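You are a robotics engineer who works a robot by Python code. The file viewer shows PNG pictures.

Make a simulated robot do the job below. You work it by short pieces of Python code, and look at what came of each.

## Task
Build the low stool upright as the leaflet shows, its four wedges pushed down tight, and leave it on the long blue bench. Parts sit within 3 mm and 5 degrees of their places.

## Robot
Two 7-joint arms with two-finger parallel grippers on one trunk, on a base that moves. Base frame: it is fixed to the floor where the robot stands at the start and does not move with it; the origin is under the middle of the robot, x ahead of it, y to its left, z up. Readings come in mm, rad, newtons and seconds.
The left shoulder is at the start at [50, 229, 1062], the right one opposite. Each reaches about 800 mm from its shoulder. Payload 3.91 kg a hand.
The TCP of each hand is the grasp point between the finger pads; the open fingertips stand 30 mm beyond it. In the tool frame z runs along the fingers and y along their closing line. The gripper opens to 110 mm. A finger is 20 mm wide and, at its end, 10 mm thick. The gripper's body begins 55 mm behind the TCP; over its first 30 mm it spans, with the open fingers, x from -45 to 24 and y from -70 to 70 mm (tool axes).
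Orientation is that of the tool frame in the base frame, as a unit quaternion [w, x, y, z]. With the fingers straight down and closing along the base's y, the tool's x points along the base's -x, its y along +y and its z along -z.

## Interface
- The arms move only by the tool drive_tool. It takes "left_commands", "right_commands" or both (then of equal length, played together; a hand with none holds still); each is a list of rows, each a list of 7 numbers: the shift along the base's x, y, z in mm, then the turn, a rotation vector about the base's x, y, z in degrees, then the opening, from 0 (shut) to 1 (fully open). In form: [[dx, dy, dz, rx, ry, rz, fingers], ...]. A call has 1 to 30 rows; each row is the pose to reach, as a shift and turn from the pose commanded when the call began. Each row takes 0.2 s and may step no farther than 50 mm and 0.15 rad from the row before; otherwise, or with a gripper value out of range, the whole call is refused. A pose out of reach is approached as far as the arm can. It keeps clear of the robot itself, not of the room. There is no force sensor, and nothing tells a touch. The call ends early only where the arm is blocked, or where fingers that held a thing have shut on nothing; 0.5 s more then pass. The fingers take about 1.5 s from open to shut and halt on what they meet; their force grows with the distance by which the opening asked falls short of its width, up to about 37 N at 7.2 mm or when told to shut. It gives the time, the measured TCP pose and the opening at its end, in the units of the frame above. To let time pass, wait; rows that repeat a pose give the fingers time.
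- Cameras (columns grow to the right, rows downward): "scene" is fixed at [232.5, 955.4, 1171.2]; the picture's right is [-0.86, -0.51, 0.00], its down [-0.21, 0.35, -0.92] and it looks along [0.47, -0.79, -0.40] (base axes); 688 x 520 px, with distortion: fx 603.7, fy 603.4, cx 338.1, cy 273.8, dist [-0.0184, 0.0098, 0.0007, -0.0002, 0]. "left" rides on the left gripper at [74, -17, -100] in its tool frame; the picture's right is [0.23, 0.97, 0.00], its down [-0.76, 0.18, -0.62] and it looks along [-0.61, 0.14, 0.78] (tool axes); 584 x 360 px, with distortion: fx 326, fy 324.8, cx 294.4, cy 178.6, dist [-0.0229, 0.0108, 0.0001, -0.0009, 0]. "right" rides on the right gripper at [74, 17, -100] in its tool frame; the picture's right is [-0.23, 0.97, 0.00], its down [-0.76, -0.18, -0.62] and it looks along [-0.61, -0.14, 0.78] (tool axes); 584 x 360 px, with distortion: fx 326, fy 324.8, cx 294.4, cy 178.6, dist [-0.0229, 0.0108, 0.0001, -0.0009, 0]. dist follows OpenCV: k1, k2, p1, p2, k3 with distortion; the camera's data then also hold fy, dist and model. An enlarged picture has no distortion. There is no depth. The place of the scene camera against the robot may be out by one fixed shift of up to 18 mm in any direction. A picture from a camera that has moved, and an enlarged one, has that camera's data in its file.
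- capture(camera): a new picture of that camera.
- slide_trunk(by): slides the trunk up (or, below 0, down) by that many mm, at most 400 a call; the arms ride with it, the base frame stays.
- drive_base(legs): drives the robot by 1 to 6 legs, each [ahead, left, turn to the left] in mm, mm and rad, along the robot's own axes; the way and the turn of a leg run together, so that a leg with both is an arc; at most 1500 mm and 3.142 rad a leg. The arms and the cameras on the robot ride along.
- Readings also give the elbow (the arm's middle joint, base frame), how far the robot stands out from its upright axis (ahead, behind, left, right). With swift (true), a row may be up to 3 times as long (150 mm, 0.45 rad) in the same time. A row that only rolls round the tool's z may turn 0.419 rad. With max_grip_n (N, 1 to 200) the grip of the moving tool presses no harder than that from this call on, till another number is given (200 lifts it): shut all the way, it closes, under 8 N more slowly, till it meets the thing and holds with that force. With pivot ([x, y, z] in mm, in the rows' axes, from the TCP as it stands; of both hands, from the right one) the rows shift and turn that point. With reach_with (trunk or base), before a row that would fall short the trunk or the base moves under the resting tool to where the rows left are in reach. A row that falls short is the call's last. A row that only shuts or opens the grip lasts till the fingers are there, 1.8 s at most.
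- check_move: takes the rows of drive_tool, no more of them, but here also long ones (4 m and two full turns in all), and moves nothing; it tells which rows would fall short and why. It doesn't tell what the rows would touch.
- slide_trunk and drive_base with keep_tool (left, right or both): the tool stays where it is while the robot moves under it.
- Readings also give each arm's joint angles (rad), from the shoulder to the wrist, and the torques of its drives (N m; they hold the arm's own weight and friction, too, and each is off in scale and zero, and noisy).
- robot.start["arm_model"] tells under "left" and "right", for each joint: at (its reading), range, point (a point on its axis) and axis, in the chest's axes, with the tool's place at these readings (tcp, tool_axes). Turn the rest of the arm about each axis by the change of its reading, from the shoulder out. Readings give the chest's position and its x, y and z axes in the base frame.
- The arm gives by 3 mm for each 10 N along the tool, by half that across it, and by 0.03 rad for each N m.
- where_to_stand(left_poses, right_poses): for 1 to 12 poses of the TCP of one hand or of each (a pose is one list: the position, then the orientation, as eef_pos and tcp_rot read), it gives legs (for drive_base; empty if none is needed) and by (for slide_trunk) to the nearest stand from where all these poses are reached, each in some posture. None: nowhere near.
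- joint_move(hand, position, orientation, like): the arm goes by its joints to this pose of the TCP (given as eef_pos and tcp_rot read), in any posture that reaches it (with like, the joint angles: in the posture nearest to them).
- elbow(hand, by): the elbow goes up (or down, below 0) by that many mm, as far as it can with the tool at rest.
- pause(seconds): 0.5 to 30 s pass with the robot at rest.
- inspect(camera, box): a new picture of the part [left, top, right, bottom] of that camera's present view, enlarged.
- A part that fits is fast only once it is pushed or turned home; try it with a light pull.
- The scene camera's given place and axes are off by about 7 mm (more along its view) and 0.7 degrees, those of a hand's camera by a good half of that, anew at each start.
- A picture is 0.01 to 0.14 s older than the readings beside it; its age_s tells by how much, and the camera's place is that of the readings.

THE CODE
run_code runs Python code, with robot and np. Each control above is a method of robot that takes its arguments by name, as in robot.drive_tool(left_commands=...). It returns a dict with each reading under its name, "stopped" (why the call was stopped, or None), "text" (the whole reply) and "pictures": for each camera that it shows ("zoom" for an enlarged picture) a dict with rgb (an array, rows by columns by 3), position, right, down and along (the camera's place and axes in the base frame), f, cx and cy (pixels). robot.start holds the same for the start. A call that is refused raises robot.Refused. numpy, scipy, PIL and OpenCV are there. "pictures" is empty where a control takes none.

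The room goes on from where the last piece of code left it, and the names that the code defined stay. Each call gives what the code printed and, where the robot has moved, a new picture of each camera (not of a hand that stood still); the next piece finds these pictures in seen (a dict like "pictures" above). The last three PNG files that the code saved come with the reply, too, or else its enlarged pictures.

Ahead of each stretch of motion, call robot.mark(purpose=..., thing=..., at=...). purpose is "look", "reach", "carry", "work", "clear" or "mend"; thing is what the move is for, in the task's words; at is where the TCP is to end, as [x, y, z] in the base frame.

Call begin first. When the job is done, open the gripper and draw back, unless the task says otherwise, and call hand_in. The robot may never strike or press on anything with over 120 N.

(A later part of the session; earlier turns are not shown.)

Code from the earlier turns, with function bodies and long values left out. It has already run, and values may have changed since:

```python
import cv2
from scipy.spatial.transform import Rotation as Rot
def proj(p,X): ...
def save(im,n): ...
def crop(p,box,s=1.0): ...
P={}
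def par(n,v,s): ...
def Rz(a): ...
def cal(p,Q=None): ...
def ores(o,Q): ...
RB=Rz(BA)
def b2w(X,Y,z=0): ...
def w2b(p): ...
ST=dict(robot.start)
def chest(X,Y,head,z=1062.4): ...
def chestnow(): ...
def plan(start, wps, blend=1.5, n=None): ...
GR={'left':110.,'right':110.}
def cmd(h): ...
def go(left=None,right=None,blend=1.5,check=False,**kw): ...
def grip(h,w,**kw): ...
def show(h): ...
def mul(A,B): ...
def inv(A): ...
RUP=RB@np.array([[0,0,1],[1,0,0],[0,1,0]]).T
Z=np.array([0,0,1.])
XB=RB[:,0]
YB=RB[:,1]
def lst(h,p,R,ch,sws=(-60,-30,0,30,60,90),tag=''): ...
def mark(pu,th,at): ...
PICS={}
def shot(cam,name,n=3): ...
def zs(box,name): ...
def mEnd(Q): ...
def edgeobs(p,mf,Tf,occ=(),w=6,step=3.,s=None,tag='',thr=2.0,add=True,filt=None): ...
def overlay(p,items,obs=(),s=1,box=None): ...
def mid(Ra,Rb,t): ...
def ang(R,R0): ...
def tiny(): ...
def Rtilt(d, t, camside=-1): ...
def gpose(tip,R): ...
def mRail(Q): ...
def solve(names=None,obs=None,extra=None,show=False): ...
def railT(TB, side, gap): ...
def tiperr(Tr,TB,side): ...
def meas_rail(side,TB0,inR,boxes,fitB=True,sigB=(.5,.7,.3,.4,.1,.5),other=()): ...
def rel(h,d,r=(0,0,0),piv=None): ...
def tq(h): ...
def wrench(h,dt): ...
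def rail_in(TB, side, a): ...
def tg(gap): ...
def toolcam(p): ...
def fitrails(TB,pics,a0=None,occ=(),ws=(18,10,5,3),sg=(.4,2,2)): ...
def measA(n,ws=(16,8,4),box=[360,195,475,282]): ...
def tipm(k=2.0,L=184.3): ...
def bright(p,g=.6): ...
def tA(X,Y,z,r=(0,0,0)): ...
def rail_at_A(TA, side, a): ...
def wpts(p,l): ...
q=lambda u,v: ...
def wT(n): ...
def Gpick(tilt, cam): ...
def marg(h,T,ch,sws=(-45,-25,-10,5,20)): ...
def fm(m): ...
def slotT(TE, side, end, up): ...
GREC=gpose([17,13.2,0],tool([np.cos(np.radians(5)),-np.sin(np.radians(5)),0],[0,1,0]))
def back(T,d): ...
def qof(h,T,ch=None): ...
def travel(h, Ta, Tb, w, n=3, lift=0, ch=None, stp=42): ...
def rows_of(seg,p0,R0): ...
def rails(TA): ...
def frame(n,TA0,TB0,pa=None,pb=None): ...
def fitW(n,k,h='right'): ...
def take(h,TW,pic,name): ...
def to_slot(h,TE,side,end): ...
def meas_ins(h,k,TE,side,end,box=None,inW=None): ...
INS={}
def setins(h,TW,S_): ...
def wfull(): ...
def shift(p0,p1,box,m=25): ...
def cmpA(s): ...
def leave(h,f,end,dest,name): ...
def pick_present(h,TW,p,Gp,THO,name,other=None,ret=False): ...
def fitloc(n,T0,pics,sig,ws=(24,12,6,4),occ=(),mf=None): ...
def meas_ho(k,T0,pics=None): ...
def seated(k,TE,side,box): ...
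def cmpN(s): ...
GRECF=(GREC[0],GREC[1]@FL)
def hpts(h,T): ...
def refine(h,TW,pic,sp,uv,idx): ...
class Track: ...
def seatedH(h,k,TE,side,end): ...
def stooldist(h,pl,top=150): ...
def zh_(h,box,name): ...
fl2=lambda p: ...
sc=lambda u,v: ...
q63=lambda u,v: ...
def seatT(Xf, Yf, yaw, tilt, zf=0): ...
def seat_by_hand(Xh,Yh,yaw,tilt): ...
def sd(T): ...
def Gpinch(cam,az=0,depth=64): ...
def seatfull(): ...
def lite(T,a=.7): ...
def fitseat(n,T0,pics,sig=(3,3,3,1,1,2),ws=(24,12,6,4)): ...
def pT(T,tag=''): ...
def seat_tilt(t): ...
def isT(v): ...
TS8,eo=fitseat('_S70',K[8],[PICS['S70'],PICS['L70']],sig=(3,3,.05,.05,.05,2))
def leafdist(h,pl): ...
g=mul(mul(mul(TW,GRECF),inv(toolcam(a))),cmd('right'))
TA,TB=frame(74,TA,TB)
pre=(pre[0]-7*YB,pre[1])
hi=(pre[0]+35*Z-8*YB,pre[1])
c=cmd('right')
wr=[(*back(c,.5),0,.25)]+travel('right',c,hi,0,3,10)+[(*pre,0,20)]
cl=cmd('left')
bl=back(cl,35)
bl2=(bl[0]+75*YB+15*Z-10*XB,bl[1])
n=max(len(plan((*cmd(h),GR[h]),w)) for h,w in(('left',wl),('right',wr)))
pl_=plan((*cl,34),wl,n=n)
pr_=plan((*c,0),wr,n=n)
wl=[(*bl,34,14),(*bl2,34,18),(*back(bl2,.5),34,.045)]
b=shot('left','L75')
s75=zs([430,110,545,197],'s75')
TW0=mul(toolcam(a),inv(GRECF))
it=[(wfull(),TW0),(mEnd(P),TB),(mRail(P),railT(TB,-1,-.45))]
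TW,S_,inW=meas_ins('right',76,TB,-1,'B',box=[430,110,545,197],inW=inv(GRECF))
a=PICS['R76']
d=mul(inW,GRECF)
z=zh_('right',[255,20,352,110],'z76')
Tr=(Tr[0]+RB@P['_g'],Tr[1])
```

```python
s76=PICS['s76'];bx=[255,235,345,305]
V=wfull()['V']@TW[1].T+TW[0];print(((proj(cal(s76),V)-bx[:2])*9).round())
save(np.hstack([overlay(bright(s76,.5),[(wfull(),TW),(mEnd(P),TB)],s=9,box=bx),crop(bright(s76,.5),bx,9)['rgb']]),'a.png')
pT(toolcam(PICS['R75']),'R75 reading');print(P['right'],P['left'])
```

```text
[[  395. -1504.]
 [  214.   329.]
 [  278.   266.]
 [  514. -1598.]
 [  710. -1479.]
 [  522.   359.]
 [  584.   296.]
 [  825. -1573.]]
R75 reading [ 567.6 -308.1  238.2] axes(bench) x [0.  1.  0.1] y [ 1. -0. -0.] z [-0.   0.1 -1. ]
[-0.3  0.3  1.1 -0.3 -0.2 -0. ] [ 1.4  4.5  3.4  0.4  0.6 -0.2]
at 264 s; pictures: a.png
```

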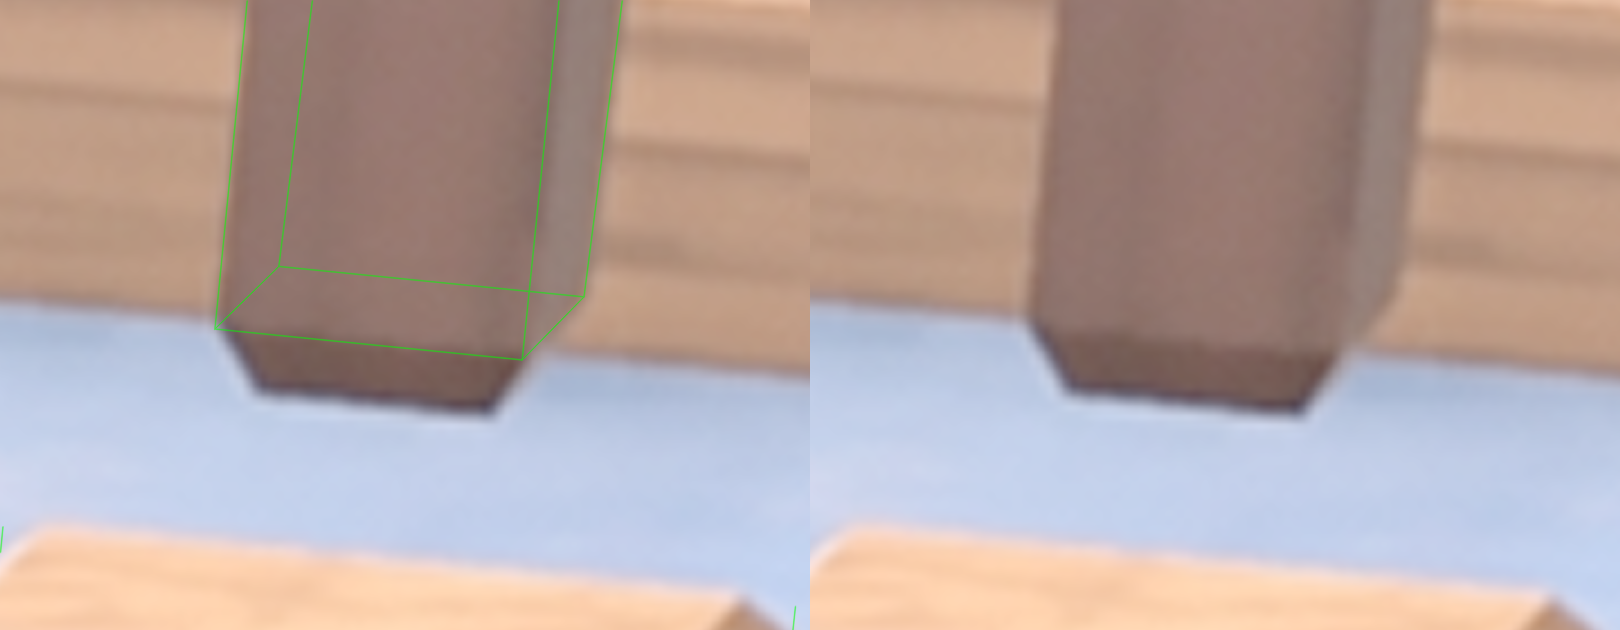

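```python
uv=np.array([[220,322],[528,352]])/9+bx[:2]
TW=refine('right',TW,PICS['R76'],s76,uv,[1,5]);d=mul(inv(S_),TW);print(d[0],(d[0]+69*d[1][:,0]),ang(TW[1],S_[1]))
inW=mul(inv(toolcam(PICS['R76'])),TW)
setins('right',TW,S_);f=INS['right']
w=[(*f(92,3),0,16),(*f(75,1.5),0,5),(*f(66,1.2),0,4),(*f(45,.4),0,8),(*f(32,.1),0,5),(*f(22.5,0),0,3)]
t=go(right=w,check=True);assert t.startswith('every'),t
mark('work','fourth wedge',f(22,0)[0])
go(right=w[:3]);show('right')
def camframe(h,k,ends,show_=True,box=None):
    p=shot(h,h[0].upper()+str(k));par(p['id'],[0]*6,[1.5,1.5,1.5,.15,.15,.15]);rl=[(mRail(P),railT(TB,s_,-.3)) for s_ in(1,-1)]
    for w_ in(30,16,8,4):
        es=[edgeobs(p,mEnd,lambda Q,TE=TE:TE,rl,w=w_,add=False) for TE in ends]
        solve([p['id']],[e for e in es if e])
    print(p['id'],P[p['id']].round(2).tolist(),[(len(e[2]),round(float(np.median(abs(ores(e,P)))),2)) for e in es if e])
    return p,es
p,es=camframe('right',77,[TB]);Tw=mul(toolcam(p),inW);d=mul(inv(S_),Tw);print(d[0],(d[0]+69*d[1][:,0]),ang(Tw[1],S_[1]))
save(overlay(p,[(mEnd(P),TB),(wfull(),Tw)],es,.9),'a.png')
```

```text
[-0.22, -0.17, -0.07, -0.0, -0.1, 0.37] [[-0.07, -0.01], [-0.09, 0.0]]
[-150.1    6.6    1.5] [-81.1   7.4   1.6] [-0.68  0.03 -0.34]
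right tcp_b [ 569.  -303.7  155.6] w 10.8 q [ 1.61  0.65 -1.63  1.78 -1.47  1.47 -0.84] elbow_b [ 336.8 -511.6  356.5] chest z 1064.5
   err [-1.   0.3 -0. ] [-0.07 -0.04  0.03]
_pR77 [0.27, -1.2, 0.07, -0.1, -0.12, -0.07] [(102, 0.48)]
[-66.    2.   -0.6] [ 3.   2.  -0.7] [ 0.04 -0.13  0.02]
at 267 s; pictures: scene, right, a.png
```

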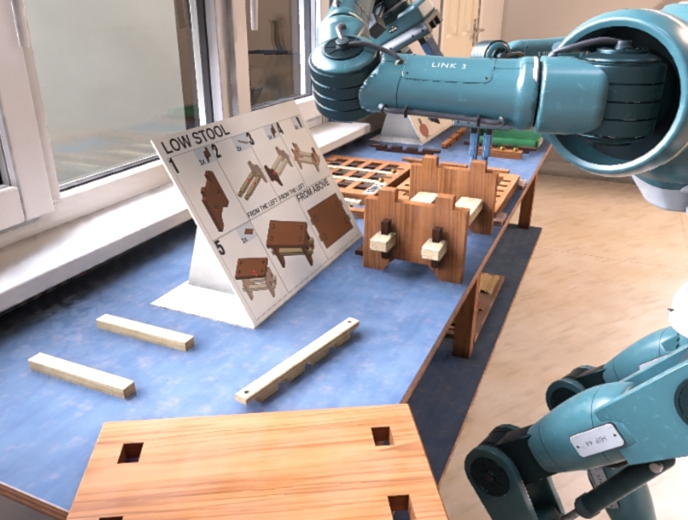

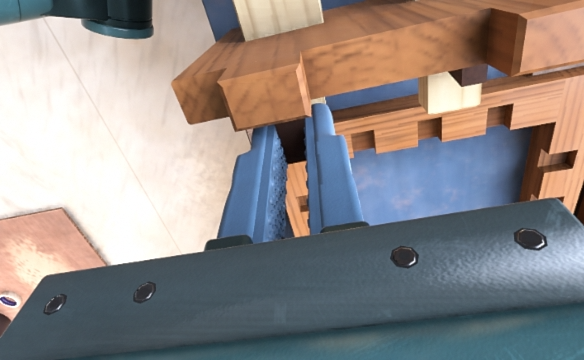

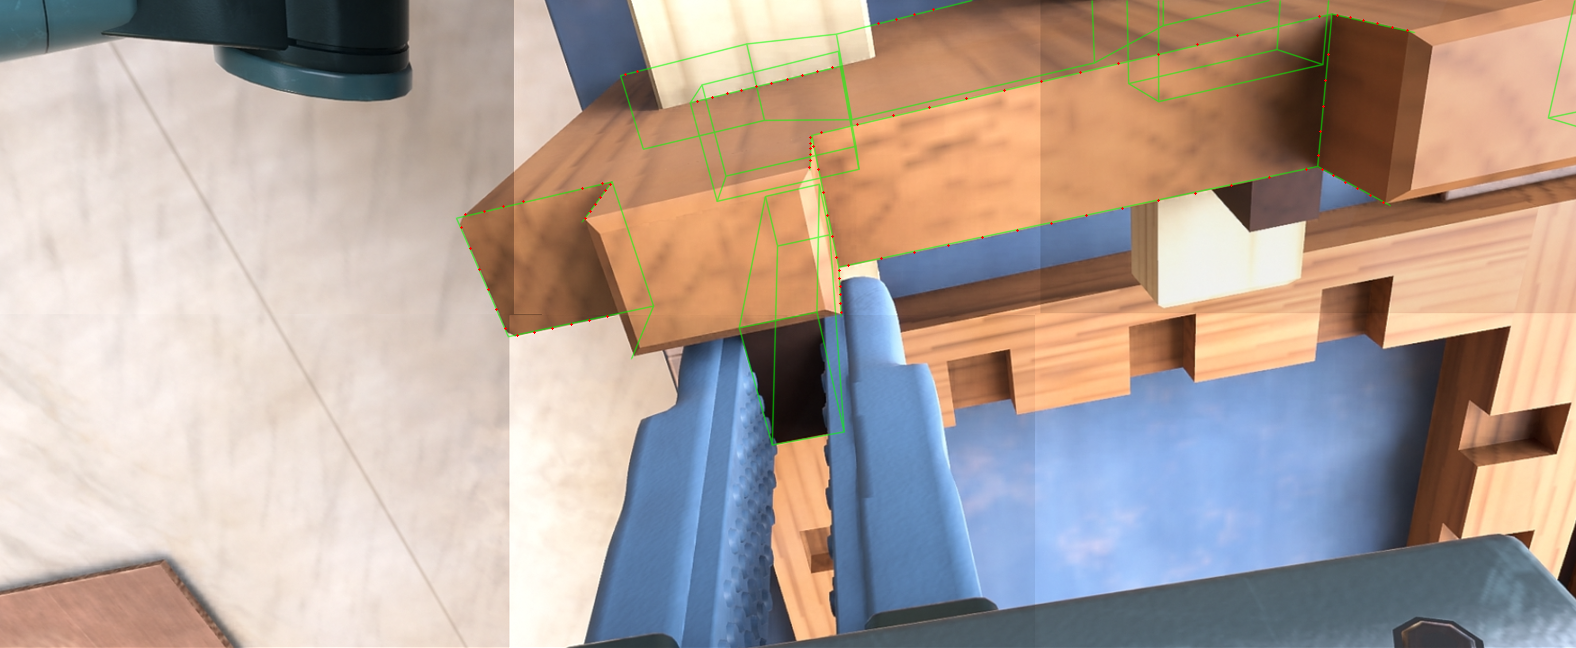

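```python
f0=INS['right'];dv=S_[1]@np.array([0,-.3,.3]);f=lambda up,off:(f0(up,off)[0]+dv,f0(up,off)[1])
sb0=zs([430,110,545,197],'s77')
go(right=[(*f(45,.4),0,8),(*f(32,.1),0,5),(*f(21.5,0),0,3)]);show('right')
sb1=zs([430,110,545,197],'s78');TA,TB=frame(78,TA,TB)
p,es=camframe('right',78,[TB]);Tw=mul(toolcam(p),inW);S2=slotT(TB,-1,'B',0);d=mul(inv(S2),Tw);print(d[0].round(2).tolist(),(d[0]+69*d[1][:,0]),ang(Tw[1],S_[1]))
save(overlay(p,[(mEnd(P),TB),(wfull(),Tw)],es,.9),'a.png');save(np.hstack([sb0['rgb'],sb1['rgb']]),'b.png')
```

```text
right tcp_b [ 569.1 -301.2  114.1] w 10.8 q [ 1.55  0.64 -1.69  1.78 -1.54  1.39 -0.84] elbow_b [ 335.5 -509.5  339.5] chest z 1066.6
   err [-0.6  1.4  3. ] [-0.15 -0.11 -0.05]
_FA78 [ 0.01 -0.03  0.    0.05 -0.    0.05] | pic shifts | n,med [(188, 0.07)]
_FB78 [ 0.01  0.12  0.    0.14 -0.    0.09] | pic shifts | n,med [(115, 0.05)]
A [612.7 -27.5   0. ] [-0.07 -0.02  0.18] B [ 613.4 -286.6    0. ] [-0.03 -0.01  0.19]
_pR78 [-0.24, -0.37, -0.53, -0.04, 0.02, -0.16] [(102, 0.39)]
[-24.47, 0.04, -0.09] [44.5  0.2 -0.4] [ 0.04 -0.21  0.05]
at 269 s; pictures: scene, right, a.png, b.png
```

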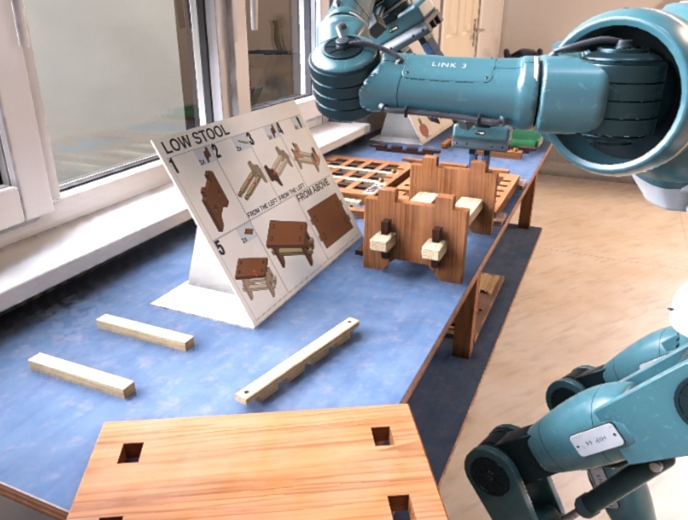

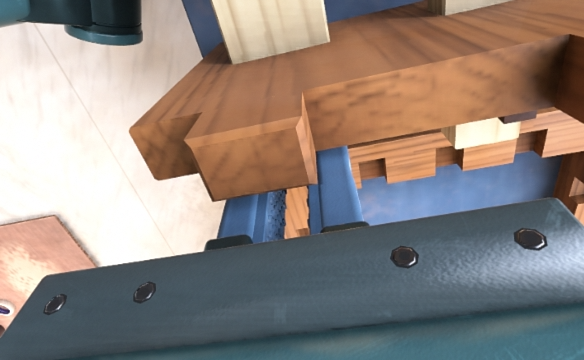

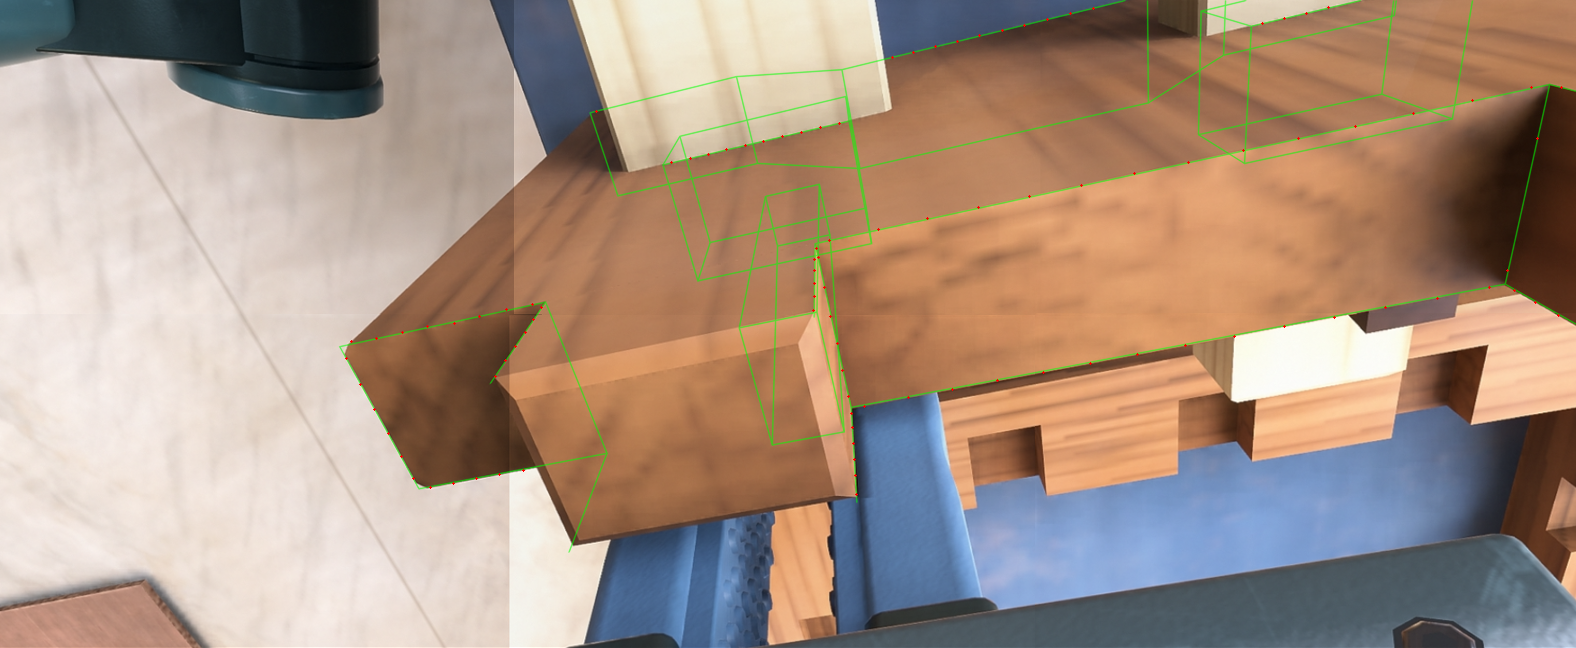

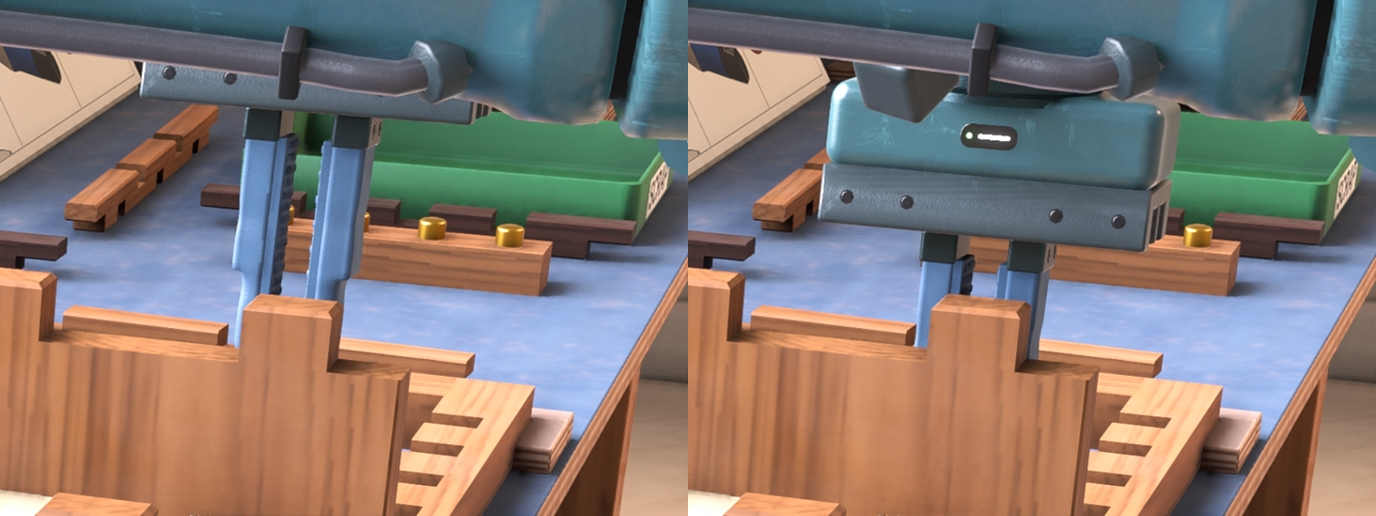

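```python
def upfrom(p1):
    X=mul(toolcam(PICS['R77']),(np.array([24,38,-64.]),np.eye(3)))[0];uv=proj(cal(sb0),X)[0];pr=lambda up:proj(cal(sb0),X-(66-up)*Z+2.0*YB)[0]
    d=np.round(pr(24)-uv).astype(int);q=dict(p1,rgb=np.roll(p1['rgb'],(-d[1],-d[0]),(0,1)));dx,dy,c=shift(sb0,q,[152,64,245,96],10)
    print('head above rail by scene %.2f'%(24+(uv[1]+d[1]+dy-pr(24)[1])/(pr(25)[1]-pr(24)[1])),uv,dx,c)
upfrom(sb1)
go(right=[(*f(20,0),0,2)]);show('right')
sb2=zs([430,110,545,197],'s79');upfrom(sb2)
p,es=camframe('right',79,[TB]);Tw=mul(toolcam(p),inW);d=mul(inv(S2),Tw);print(d[0].round(2).tolist());tiny()
```

```text
head above rail by scene 24.60 [189.   72.9] 1.35 0.79
right tcp_b [ 569.2 -301.2  113.6] w 10.8 q [ 1.55  0.64 -1.69  1.77 -1.54  1.39 -0.84] elbow_b [ 335.5 -509.5  339.5] chest z 1066.5
   err [-0.5  1.4  4. ] [-0.15 -0.11 -0.05]
head above rail by scene 24.03 [189.   72.9] 0.53 0.79
_pR79 [1.02, -1.24, -0.77, 0.06, -0.07, -0.09] [(103, 0.3)]
[-23.92, -0.04, -0.25]
at 270 s; pictures: scene
```

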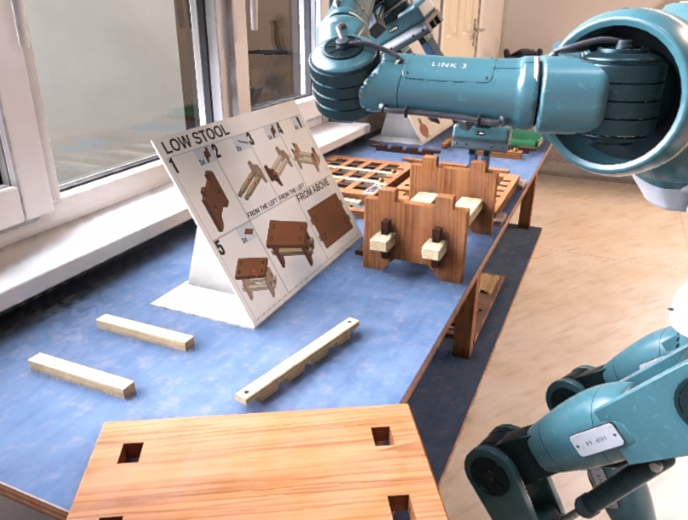

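```python
go(right=[(*f(27,0),0,3)]);sb3=zs([430,110,545,197],'s80')
r_=shift(sb2,sb3,[235,300,345,380]);r2=shift(sb2,sb3,[145,170,450,235]);print('tenon',r_,'hand',r2)
assert r_[1]<-1.5 and abs(r_[1]-r2[1])<2.5
go(right=[(*f(23,0),0,3)],blend=.5)
sb4=zs([430,110,545,197],'s81');upfrom(sb4);print(shift(sb2,sb4,[235,300,345,380]),shift(sb2,sb4,[145,170,450,235]))
TA,TB=frame(81,TA,TB);s1=seated(81,TA,1,[335,190,450,277]);s2=seated(82,TA,-1,[375,195,490,282])
save(np.hstack([s1['rgb'],s2['rgb']]),'a.png')
```

```text
tenon (-1.6, -7.39, 0.97) hand (-0.17, -8.4, 0.95)
head above rail by scene 25.03 [189.   72.9] -1.36 0.79
(-1.47, -0.58, 0.98) (-2.0, -2.93, 0.98)
_FA81 [-0.13 -0.38  0.    0.06 -0.    0.14] | pic shifts | n,med [(187, 0.08)]
_FB81 [ 0.59 -0.41  0.   -0.01  0.    0.14] | pic shifts | n,med [(139, 0.06)]
A [612.5 -27.8   0. ] [-0.01 -0.02  0.31] B [ 614. -287.    0.] [-0.04 -0.01  0.33]
_w [-0.1   0.    0.06  0.   -0.47  0.  ] [(42, 0.13)]
head above rail 24.09
_w [ 0.56  0.    0.21  0.01 -0.3   0.01] [(41, 0.12)]
head above rail 23.43
at 273 s; pictures: scene, a.png
```

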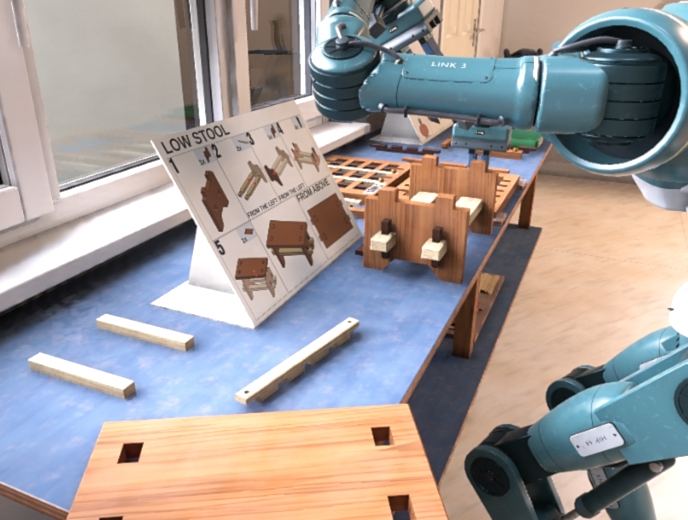

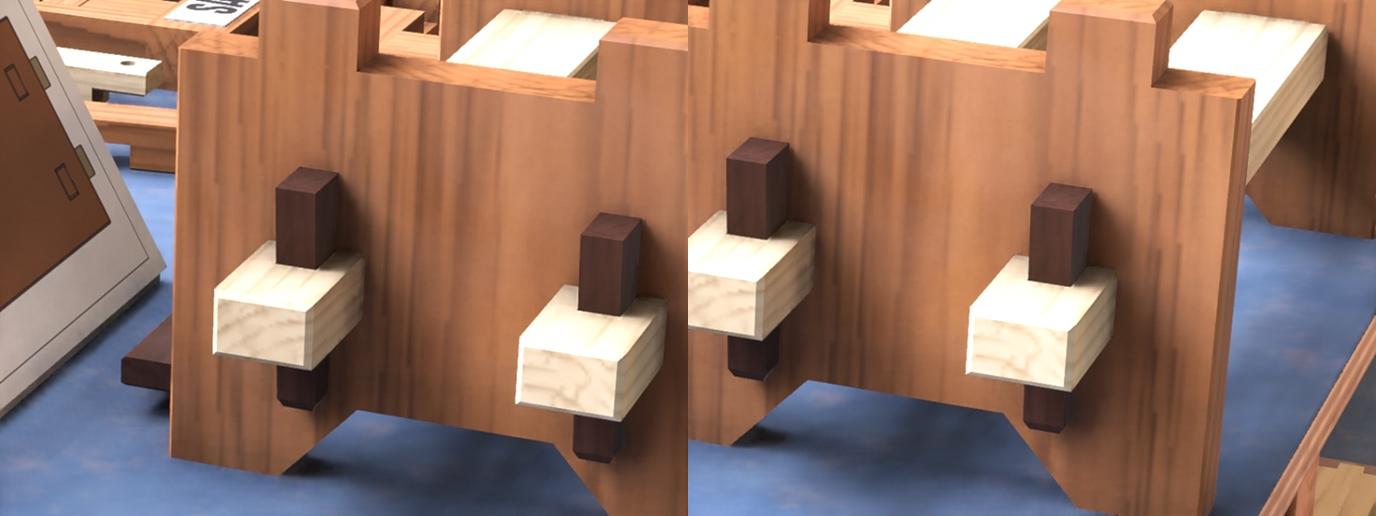

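```python
def ecc(p0,p1,poly,m=12):
    g=lambda p:cv2.GaussianBlur(np.log(cv2.cvtColor(p['rgb'],cv2.COLOR_RGB2GRAY).astype(np.float32)+8),(0,0),1)
    a,b=g(p0),g(p1);M=np.zeros(a.shape,np.uint8);cv2.fillPoly(M,[np.array(poly,np.int32)],1);M=M>0
    def cost(d):
        bb=cv2.warpAffine(b,np.float32([[1,0,-d[0]],[0,1,-d[1]]]),a.shape[::-1],flags=cv2.INTER_CUBIC);return -np.corrcoef(a[M],bb[M])[0,1]
    d=min(((x,y) for x in range(-m,m+1,2) for y in range(-m,m+1,2)),key=cost)
    for st in(1,.5,.25,.125,.0625): d=min(((d[0]+i*st,d[1]+j*st) for i in(-1,0,1) for j in(-1,0,1)),key=cost)
    return np.array([*d,-cost(d)])
bxp=lambda x0,y0,x1,y1:[[x0,y0],[x1,y0],[x1,y1],[x0,y1]]
for k in('sw47','sw49','sw50','sw53','sw54','sw81','sw82'): print(k,PICS[k]['cx'],PICS[k]['cy'],PICS[k]['st'].get('time'))
for a_,b_,hd,rl,tp in(('sw54','sw82',bxp(332,178,410,225),bxp(272,308,385,395),bxp(330,405,380,438)),('sw53','sw81',bxp(268,160,345,205),bxp(208,282,315,372),bxp(272,385,325,416))):
    print(a_,b_,*[np.array2string(ecc(PICS[a_],PICS[b_],x),precision=2) for x in(hd,rl,tp)])
save(np.hstack([PICS['sw54']['rgb'],PICS['sw82']['rgb']]),'a.png')
```

```text
sw47 21.3 497.2 161.3
sw49 -215.6 467.3 173.6
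sw50 -215.6 467.3 174.5
sw53 21.3 497.2 186.1
sw54 -215.6 467.3 186.1
sw81 21.3 497.2 272.8
sw82 -215.6 467.3 272.8
sw54 sw82 [1.25 0.44 1.  ] [1.25 2.   1.  ] [0.88 0.88 1.  ]
sw53 sw81 [0.25 1.38 1.  ] [0.56 2.44 1.  ] [0.06 1.94 1.  ]
at 273 s; pictures: a.png
```

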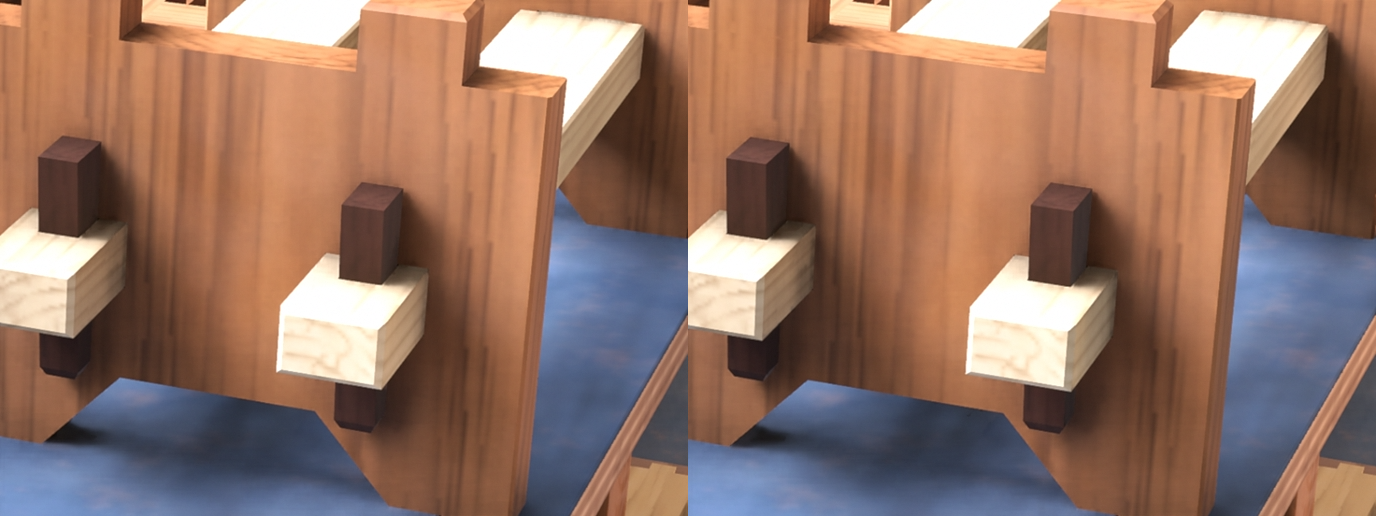

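```python
def relw(p0,p1,TA0,side):
    c=cal(p0);T=slotT(TA0,side,'A',23.6);o=[]
    def bb(pts,m): 
        uv=proj(c,np.array(pts,float)@T[1].T+T[0]);k=p0['f']/3600*m;return bxp(*(uv.min(0)-k),*(uv.max(0)+k))
    hd=bb([[0,0,6],[0,0,-6],[4,20,6],[4,20,-6],[0,20,6],[0,20,-6]],7);tp=bb([[73,9,6],[73,9,-6],[67,11,6],[67,11,-6]],6);rl=bb([[24,45,15],[24,45,-15],[44,45,15],[44,45,-15]],6);r2=bb([[24,0,15],[24,0,10],[24,8,15],[24,8,10]],4);r3=bb([[24,0,-15],[24,0,-11],[24,8,-15],[24,8,-11]],3)
    e=[ecc(p0,p1,x) for x in(hd,tp,rl,r2,r3)];sc=-(proj(c,T[0]+Z)-proj(c,T[0]))[0,1]
    return [round(float(x[1]/sc),2) for x in e],round(float((e[2][1]-(e[0][1]+e[1][1])/2)/sc),2)
TA53=(b2w(613,-29.6),RUP)
for k in('sa74','sa78','sa81'):
    print(k,PICS[k]['st']['time'],relw(PICS['sa53'],PICS[k],TA53,-1),relw(PICS['sa53'],PICS[k],TA53,1))
for k in('sw49','sw50','s51'):
    if PICS[k]['cx']==PICS['sw54']['cx']: print(k,PICS[k]['st']['time'],relw(PICS['sw54'],PICS[k],TA53,-1),relw(PICS['sw54'],PICS[k],TA53,1))
print('sw47',relw(PICS['sw53'],PICS['sw47'],TA53,1))
S82=shot('scene','S82')
for k in('S69','S70','S71'): print(k,PICS[k]['st']['time'],relw(S82,PICS[k],TA,-1),relw(S82,PICS[k],TA,1))
tiny()
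```

```text
sa74 258.5 ([0.58, 0.66, 0.87, 0.71, 0.6], 0.25) ([0.7, 0.77, 0.94, 0.77, 1.02], 0.2)
sa78 269.3 ([0.42, 0.56, 0.79, 0.66, 0.73], 0.3) ([0.62, 0.73, 0.9, 0.75, 1.07], 0.22)
sa81 272.8 ([0.15, 0.29, 0.6, 0.46, 0.52], 0.38) ([0.41, 0.6, 0.75, 0.66, 1.07], 0.25)
sw49 173.6 ([-4.16, -1.27, -0.19, 0.34, 3.0], 2.52) ([-0.1, -0.13, -0.17, -0.25, 0.13], -0.06)
sw50 174.5 ([-4.16, -0.09, -0.13, 1.45, 4.16], 1.99) ([-0.08, -0.15, -0.13, -0.27, 0.23], -0.02)
s51 175.9 ([-4.16, -1.23, -1.66, 0.0, 2.68], 1.03) ([-0.59, -0.34, -0.61, -0.38, -0.19], -0.14)
sw47 ([0.02, -0.02, -0.04, -0.06, -0.13], -0.04)
S69 236.4 ([0.44, 0.51, 0.26, 0.22, 0.18], -0.22) ([0.19, 0.23, 0.15, 0.11, 2.3], -0.06)
S70 242.6 ([0.4, -4.77, 0.26, 0.26, 0.15], 2.44) ([0.15, 0.23, 0.15, 0.11, 2.34], -0.04)
S71 248.9 ([0.44, 0.48, 0.26, 0.22, 0.18], -0.2) ([0.19, 0.23, 0.15, 0.08, 2.3], -0.06)
at 273 s; pictures: none, as the robot has not moved
```

```python
fB=f
gA_=mul(slotT(TA,-1,'A',23.4),GREC);preA=mul(slotT(TA,-1,'A',60),GREC);preA=(preA[0]+4*YB,preA[1]);hiA=(preA[0]+75*Z+12*YB,preA[1])
Rp=Rtilt(YB,25,1);pr_tip=b2w(568.3,-120,75+3);PRS=gpose(pr_tip,Rp)
wl=[(*back(cmd('left'),.3),34,.3)]+travel('left',cmd('left'),hiA,30,3,10,stp=30)+[(*preA,30,18)]
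o1=fB(60,6);o2=fB(112,10);o3=gpose(b2w(568.5,-255,176),mid(o2[1],Rp,.3));o4=gpose(b2w(568.3,-150,125),Rp)
wr=[(*o1,34,18),(*o2,30,28),(*o3,22,30),(*o4,14,35),(PRS[0]+10*Z,Rp,14,18)]
GR['right']=34
n=max(len(plan((*cmd(h),GR[h]),w)) for h,w in(('left',wl),('right',wr)))
pl_=plan((*cmd('left'),34),wl,n=n);pr_=plan((*cmd('right'),34),wr,n=n)
print(n,[round(np.linalg.norm(hpts('left',a_)[:,None]-hpts('right',b_)[None],axis=2).min()) for a_,b_ in zip(pl_,pr_)])
print('R tip',[w2b(back(b_,-30)[0]).round().tolist() for b_ in pr_]);print('L tip',[w2b(back(b_,-30)[0]).round().tolist() for b_ in pl_])
print(go(left=wl+[(*gA_,30)],right=wr+[(PRS[0]-8*Z,Rp,14)],check=True));GR['right']=0
print(fm(marg('right',PRS,chestnow())),fm(marg('left',gA_,chestnow())))
print(round(np.linalg.norm(hpts('left',gA_)[:,None]-hpts('right',PRS)[None],axis=2).min()))
# seat stage, both wrist branches
TSon=(b2w(613.2,-147.5,149),RB@Rz(-90+.3))
for st in((20,-130,0),(60,-260,20),(60,-130,0),(80,-200,10),(40,-100,-10),(100,-150,20)):
    c_=chest(*st);print('=====',st)
    for cam in(-1,):
        lst('left',*mul(TS8,Gpinch(cam)),c_,(0,30,60),'pinch');lst('left',*mul(TSon,Gpinch(cam)),c_,(0,30,60),'place')
```

```text
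14 [169, 167, 173, 187, 184, 177, 169, 162, 148, 127, 111, 100, 90, 87]
R tip [[570.0, -301.0, 88.0], [570.0, -303.0, 103.0], [570.0, -305.0, 121.0], [570.0, -307.0, 145.0], [570.0, -303.0, 167.0], [569.0, -281.0, 174.0], [569.0, -250.0, 171.0], [568.0, -219.0, 158.0], [568.0, -190.0, 144.0], [568.0, -160.0, 129.0], [568.0, -142.0, 115.0], [568.0, -132.0, 103.0], [568.0, -123.0, 91.0], [568.0, -120.0, 88.0]]
L tip [[610.0, -97.0, 314.0], [608.0, -92.0, 310.0], [602.0, -76.0, 296.0], [595.0, -56.0, 278.0], [588.0, -37.0, 260.0], [581.0, -19.0, 240.0], [575.0, -2.0, 220.0], [570.0, 14.0, 200.0], [567.0, 19.0, 182.0], [567.0, 17.0, 167.0], [567.0, 14.0, 151.0], [567.0, 12.0, 135.0], [567.0, 10.0, 122.0], [567.0, 9.0, 118.0]]
every row is in reach
0.73 sw-10 [ 1.3  0.4 -1.5  1.8 -1.6  1.2 -0.6] 0.18 sw-10 [ 1.2  0.9 -1.3  2.3  1.3 -1.6  0.2]
82
===== (20, -130, 0)
pinch [470.5 479.    9.5] d 498
   sw 0 [-0.2   1.01 -0.28  1.37 -1.28 -0.72 -2.24] m 0.76 [ 55. 358. 172.]
   sw 0 [-0.2   1.01 -0.28  1.37  1.86  0.72  0.9 ] m 0.95 [ 55. 358. 172.]
   sw 30 [ 0.3   1.26 -1.15  1.37 -0.99 -1.02 -2.06] m 0.94 [111. 388. 238.]
   sw 30 [ 0.3   1.26 -1.15  1.37  2.15  1.02  1.08] m 0.72 [111. 388. 238.]
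   sw 60 [ 1.24  1.18 -2.45  1.37 -0.69 -1.27 -1.82] m 0.11 [189. 380. 286.]
   sw 60 [ 1.24  1.18 -2.45  1.37  2.45  1.27  1.32] m 0.11 [189. 380. 286.]
place [612.5 -12.2 139.6] d 584
   sw 0 [ 1.19  0.5  -1.51  0.73 -0.05  1.33  2.8 ] m 0.20 [332. 229. 240.]
   sw 30 [ 1.39  0.45 -2.1   0.73 -2.66 -1.37 -0.53] m 0.20 [350. 219. 282.]
   sw 30 [ 1.39  0.45 -2.1   0.73  0.48  1.37  2.61] m 0.39 [350. 219. 282.]
===== (60, -260, 20)
pinch [470.5 479.    9.5] d 598
   sw 0 [ 0.74  0.76 -1.1   0.56 -1.96 -0.57 -1.4 ] m 0.52 [117. 217. 173.]
   sw 0 [ 0.74  0.76 -1.1   0.56  1.18  0.57  1.74] m 0.52 [117. 217. 173.]
   sw 30 [ 0.93  0.78 -1.74  0.56 -1.43 -0.72 -1.43] m 0.52 [134. 227. 200.]
   sw 30 [ 0.93  0.78 -1.74  0.56  1.71  0.72  1.71] m 0.52 [134. 227. 200.]
   sw 60 [ 1.1   0.71 -2.36  0.56 -0.98 -0.85 -1.35] m 0.20 [161. 225. 220.]
   sw 60 [ 1.1   0.71 -2.36  0.56  2.16  0.85  1.79] m 0.20 [161. 225. 220.]
place [612.5 -12.2 139.6] d 651
===== (60, -130, 0)
pinch [470.5 479.    9.5] d 480
   sw 0 [-0.42  0.96 -0.07  1.47 -1.36 -0.7  -2.23] m 0.73 [ 55. 352. 172.]
   sw 0 [-0.42  0.96 -0.07  1.47  1.78  0.7   0.92] m 0.73 [ 55. 352. 172.]
   sw 30 [-0.11  1.28 -0.75  1.47 -1.08 -1.03 -2.07] m 0.93 [114. 392. 240.]
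   sw 30 [-0.11  1.28 -0.75  1.47  2.06  1.03  1.07] m 0.80 [114. 392. 240.]
   sw 60 [ 1.17  1.28 -2.38  1.47 -0.78 -1.32 -1.84] m 0.18 [198. 392. 290.]
   sw 60 [ 1.17  1.28 -2.38  1.47  2.36  1.32  1.3 ] m 0.18 [198. 392. 290.]
place [612.5 -12.2 139.6] d 547
   sw 0 [ 1.15  0.66 -1.5   1.06 -0.06  1.17  2.79] m 0.21 [345. 274. 239.]
   sw 30 [ 1.46  0.6  -2.14  1.06 -2.65 -1.23 -0.63] m 0.21 [373. 260. 303.]
   sw 30 [ 1.46  0.6  -2.14  1.06  0.49  1.23  2.51] m 0.43 [373. 260. 303.]
===== (80, -200, 10)
pinch [470.5 479.    9.5] d 529
   sw 0 [ 0.05  1.01 -0.48  1.18 -1.56 -0.59 -1.94] m 1.06 [ 70. 293. 173.]
   sw 0 [ 0.05  1.01 -0.48  1.18  1.58  0.59  1.2 ] m 1.15 [ 70. 293. 173.]
   sw 30 [ 0.56  1.19 -1.37  1.18 -1.19 -0.88 -1.86] m 1.13 [113. 323. 232.]
   sw 30 [ 0.56  1.19 -1.37  1.18  1.95  0.88  1.29] m 0.91 [113. 323. 232.]
   sw 60 [ 1.22  1.1  -2.42  1.18 -0.85 -1.13 -1.67] m 0.15 [180. 324. 276.]
   sw 60 [ 1.22  1.1  -2.42  1.18  2.29  1.13  1.47] m 0.15 [180. 324. 276.]
place [612.5 -12.2 139.6] d 578
   sw 0 [ 1.2   0.48 -1.53  0.79 -0.09  1.42  2.81] m 0.19 [329. 203. 239.]
   sw 30 [ 1.41  0.43 -2.11  0.79 -2.72 -1.45 -0.54] m 0.14 [349. 195. 286.]
   sw 30 [ 1.41  0.43 -2.11  0.79  0.42  1.45  2.61] m 0.40 [349. 195. 286.]
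===== (40, -100, -10)
pinch [470.5 479.    9.5] d 462
   sw 0 [-0.69  0.83  0.22  1.56 -1.36 -0.73 -2.27] m 0.46 [ 54. 365. 172.]
   sw 0 [-0.69  0.83  0.22  1.56  1.78  0.73  0.87] m 0.46 [ 54. 365. 172.]
   sw 30 [-0.72  1.19 -0.14  1.56 -1.09 -1.08 -2.11] m 0.43 [116. 410. 241.]
   sw 30 [-0.72  1.19 -0.14  1.56  2.05  1.08  1.03] m 0.43 [116. 410. 241.]
   sw 60 [ 0.5   1.45 -1.72  1.56 -0.8  -1.38 -1.88] m 0.63 [206. 413. 291.]
   sw 60 [ 0.5   1.45 -1.72  1.56  2.34  1.38  1.26] m 0.52 [206. 413. 291.]
place [612.5 -12.2 139.6] d 527
   sw 0 [ 1.06  0.86 -1.4   1.19 -0.05  1.08  2.77] m 0.23 [356. 302. 239.]
   sw 30 [ 1.48  0.8  -2.14  1.19 -2.62 -1.15 -0.69] m 0.25 [388. 285. 311.]
   sw 30 [ 1.48  0.8  -2.14  1.19  0.52  1.15  2.45] m 0.42 [388. 285. 311.]
===== (100, -150, 20)
pinch [470.5 479.    9.5] d 508
   sw 0 [ 0.36  0.97 -0.91  1.31 -1.33 -0.68 -2.18] m 0.82 [ 57. 342. 172.]
   sw 0 [ 0.36  0.97 -0.91  1.31  1.81  0.68  0.96] m 1.05 [ 57. 342. 172.]
   sw 30 [ 0.94  1.04 -1.82  1.31 -1.03 -0.98 -2.01] m 0.74 [110. 371. 236.]
   sw 30 [ 0.94  1.04 -1.82  1.31  2.11  0.98  1.13] m 0.74 [110. 371. 236.]
place [612.5 -12.2 139.6] d 587
   sw 0 [ 1.23  0.18 -1.63  0.69 -0.06  1.38  2.8 ] m 0.20 [330. 214. 240.]
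   sw 30 [ 1.4   0.12 -2.15  0.69 -2.68 -1.41 -0.52] m 0.19 [347. 206. 279.]
   sw 30 [ 1.4   0.12 -2.15  0.69  0.46  1.41  2.63] m 0.38 [347. 206. 279.]
at 273 s; pictures: scene
```

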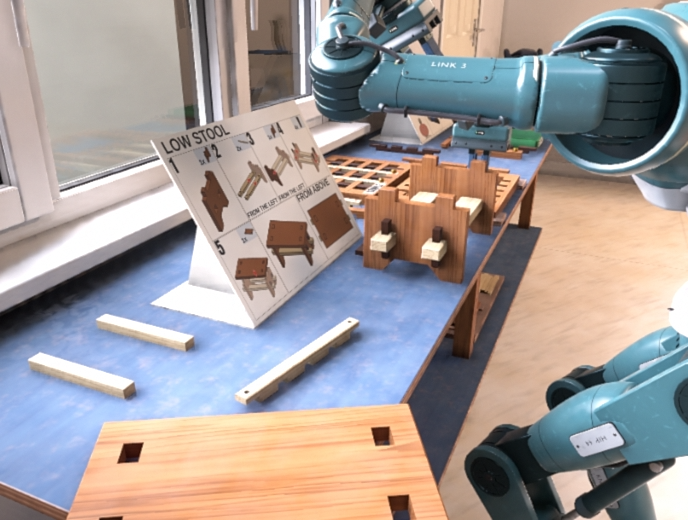

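```python
mark('clear','fourth wedge',o2[0]);grip('right',34)
mark('mend','wedge driven too deep',gA_[0])
go(left=wl,right=wr);show('left');show('right')
TA,TB=frame(83,TA,TB);s2=seated(83,TA,-1,[375,195,490,282])
pL_,es=camframe('left',83,[TA]);pR_,es2=camframe('right',83,[TA])
for h,p_ in(('left',pL_),('right',pR_)): print(h,RB.T@(toolcam(p_)[0]-cmd(h)[0]),ang(toolcam(p_)[1],cmd(h)[1]))
it=[(mEnd(P),TA),(wfull(),slotT(TA,-1,'A',23.4))]+rails(TA)
save(np.vstack([overlay(pL_,it,es,.7),overlay(pR_,it,es2,.7)]),'a.png');save(zs([330,110,560,284],'s83')['rgb'],'b.png')
```

```text
right width 34.0
left tcp_b [567.8  10.  148.2] w 29.7 q [ 1.33  0.97 -1.35  2.35  1.48 -1.6   0.18] elbow_b [598.1 325.5 304.1] chest z 1064.2
   err [ 0.5 -1.5  0.3] [-0.18  0.15 -0.08]
right tcp_b [ 567.2 -132.2  115. ] w 13.6 q [ 1.45  0.39 -1.61  1.79 -1.46  1.15 -0.61] elbow_b [ 392.1 -454.4  306.8] chest z 1064.2
   err [-1.1  0.4 -0.2] [-0.06  0.03 -0.02]
_FA83 [ 0.01  0.    0.   -0.04 -0.    0.01] | pic shifts | n,med [(157, 0.07)]
_FB83 [ 0.05 -0.12 -0.   -0.1  -0.   -0.02] | pic shifts | n,med [(26, 0.01)]
A [612.5 -27.8   0. ] [-0.06 -0.03  0.33] B [ 614.1 -287.2   -0. ] [-0.14 -0.01  0.32]
_w [ 0.53  0.    0.23  0.   -0.3   0.03] [(39, 0.15)]
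head above rail 23.46
_pL83 [-0.13, -0.71, -0.64, -0.07, -0.14, -0.05] [(101, 0.25)]
_pR83 [0.0, 0.0, 0.0, 0.0, 0.0, 0.0] []
left [-0.3 -0.2 -0.6] [-0.22  0.24 -0.13]
right [-1.3 -1.2 -1.2] [-0.2  -0.2   0.06]
at 278 s; pictures: scene, right, left, a.png, b.png
```

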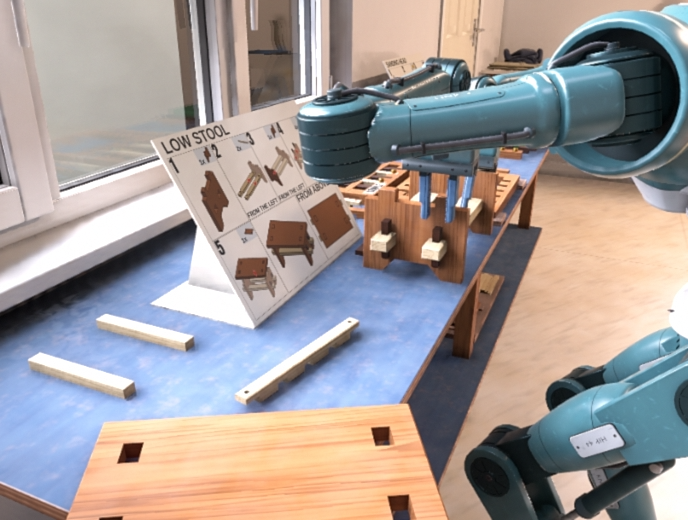

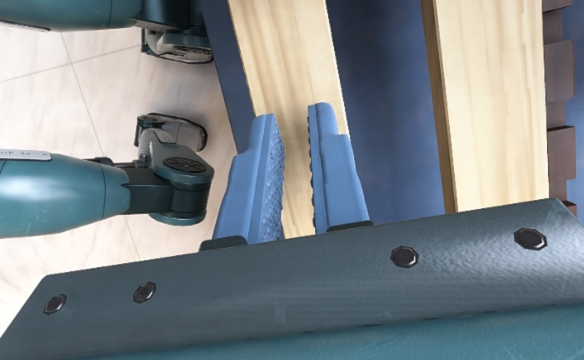

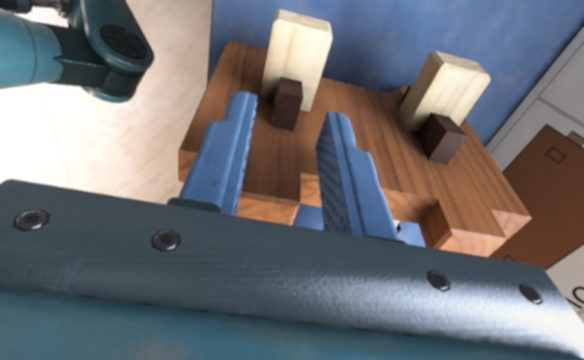

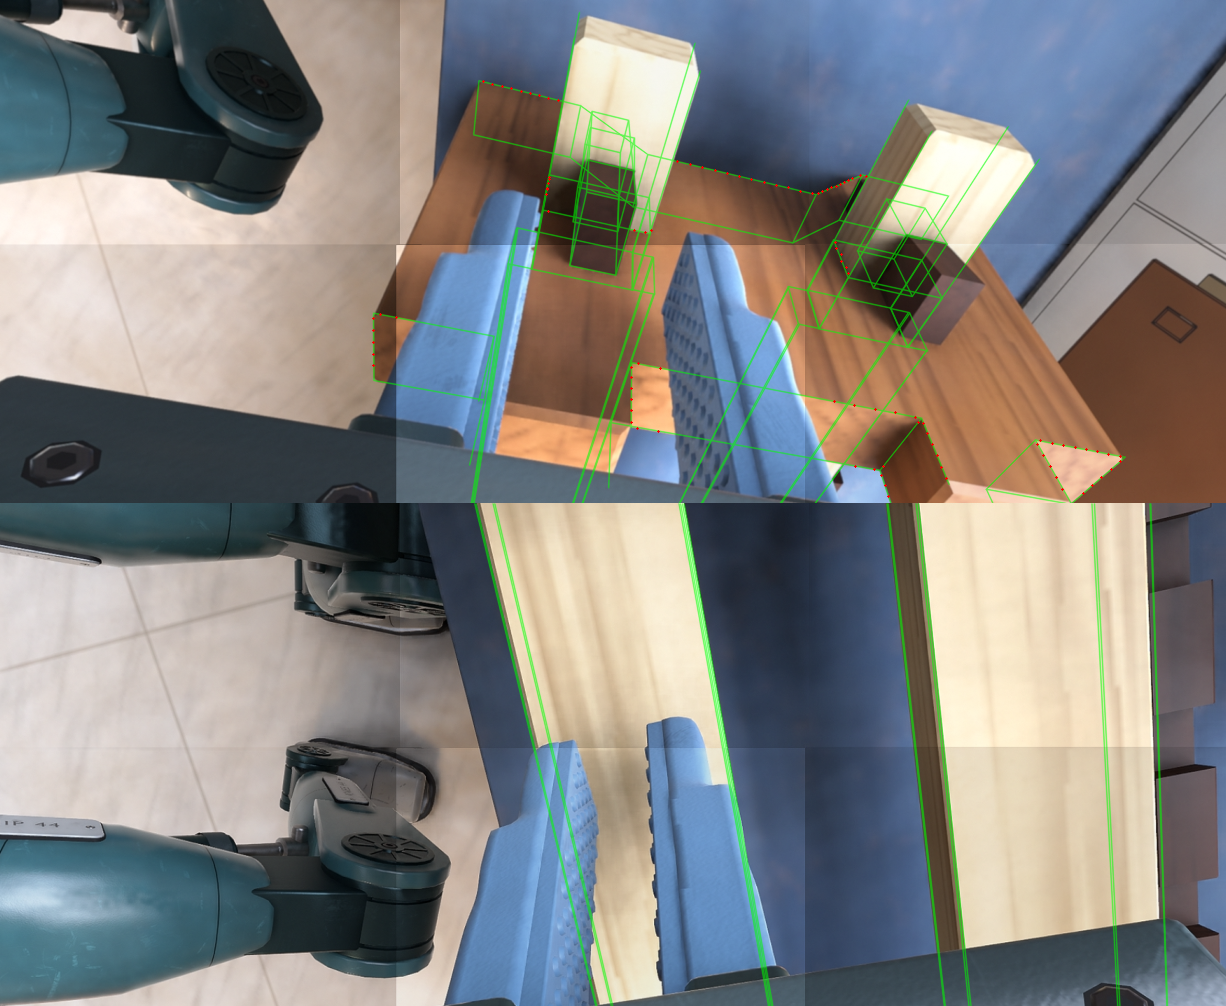

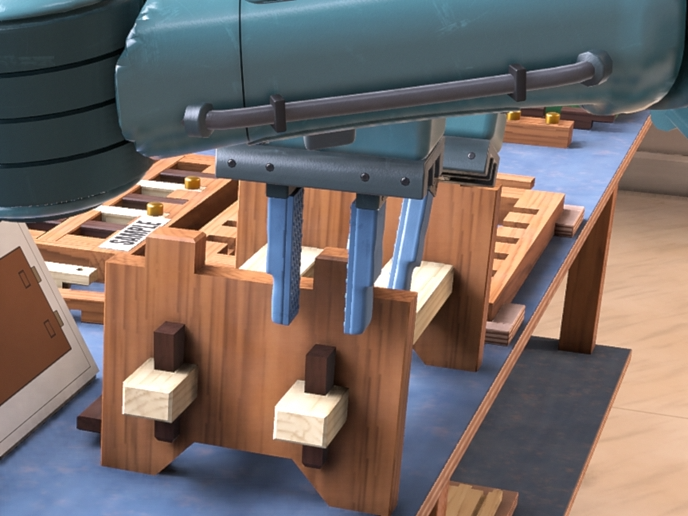

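```python
dL=cmd('left')[0]-toolcam(pL_)[0];SA=slotT(TA,-1,'A',0)
def fA(up,off):
    T=mul(mul(SA,(np.array([-up,off,.2]),np.eye(3))),GREC);return T[0]+dL,T[1]
def tipup(name,ref=PICS['sw83'],up0=23.45):
    s=zs([375,195,490,282],name);a_=ecc(ref,s,bxp(330,412,380,438),24);b_=ecc(ref,s,bxp(272,318,385,395))
    print('tip',a_.round(2).tolist(),'rail',b_.round(2).tolist(),'head above rail %.2f'%(up0+(b_[1]-a_[1])/3.2));return s
mark('mend','wedge driven too deep',fA(24,0)[0])
pp_=PRS[0]+.8*XB
go(left=[(*fA(40,1),28,10),(*fA(23.45,0),26,6)],right=[(pp_+1*Z,Rp,14,5),(pp_-6*Z,Rp,14,2.5)]);show('left');show('right')
grip('left',0);assert 9.5<ST['left_grip_width']<13.5
s84=tipup('s84')
go(left=[(*fA(27.5,0),0,2)]);show('left');s85=tipup('s85')
save(np.hstack([s84['rgb'],s85['rgb']]),'a.png')
```

```text
left tcp_b [565.5   8.6 111.5] w 26.7 q [ 1.26  0.96 -1.42  2.33  1.36 -1.53  0.18] elbow_b [597.9 324.  289.3] chest z 1064.9
   err [-2.3  0.8 -0.4] [-0.13  0.16 -0.09]
right tcp_b [ 567.5 -132.2  106.4] w 14.1 q [ 1.42  0.38 -1.62  1.77 -1.47  1.14 -0.63] elbow_b [ 393.7 -454.4  303.1] chest z 1064.9
   err [-1.6  0.5  7.2] [ 0.02 -0.09  0.12]
left width 10.9
tip [-0.44, -0.19, 1.0] rail [-0.06, 0.25, 1.0] head above rail 23.59
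left tcp_b [567.6   8.3 115.6] w 10.9 q [ 1.27  0.96 -1.41  2.33  1.37 -1.54  0.18] elbow_b [601.6 324.  293.8] chest z 1064.8
   err [-0.2  0.4 -0.3] [ 0.1  -0.09  0.16]
tip [1.0, -9.88, 0.99] rail [0.0, 0.12, 1.0] head above rail 26.57
at 281 s; pictures: scene, right, left, a.png
```

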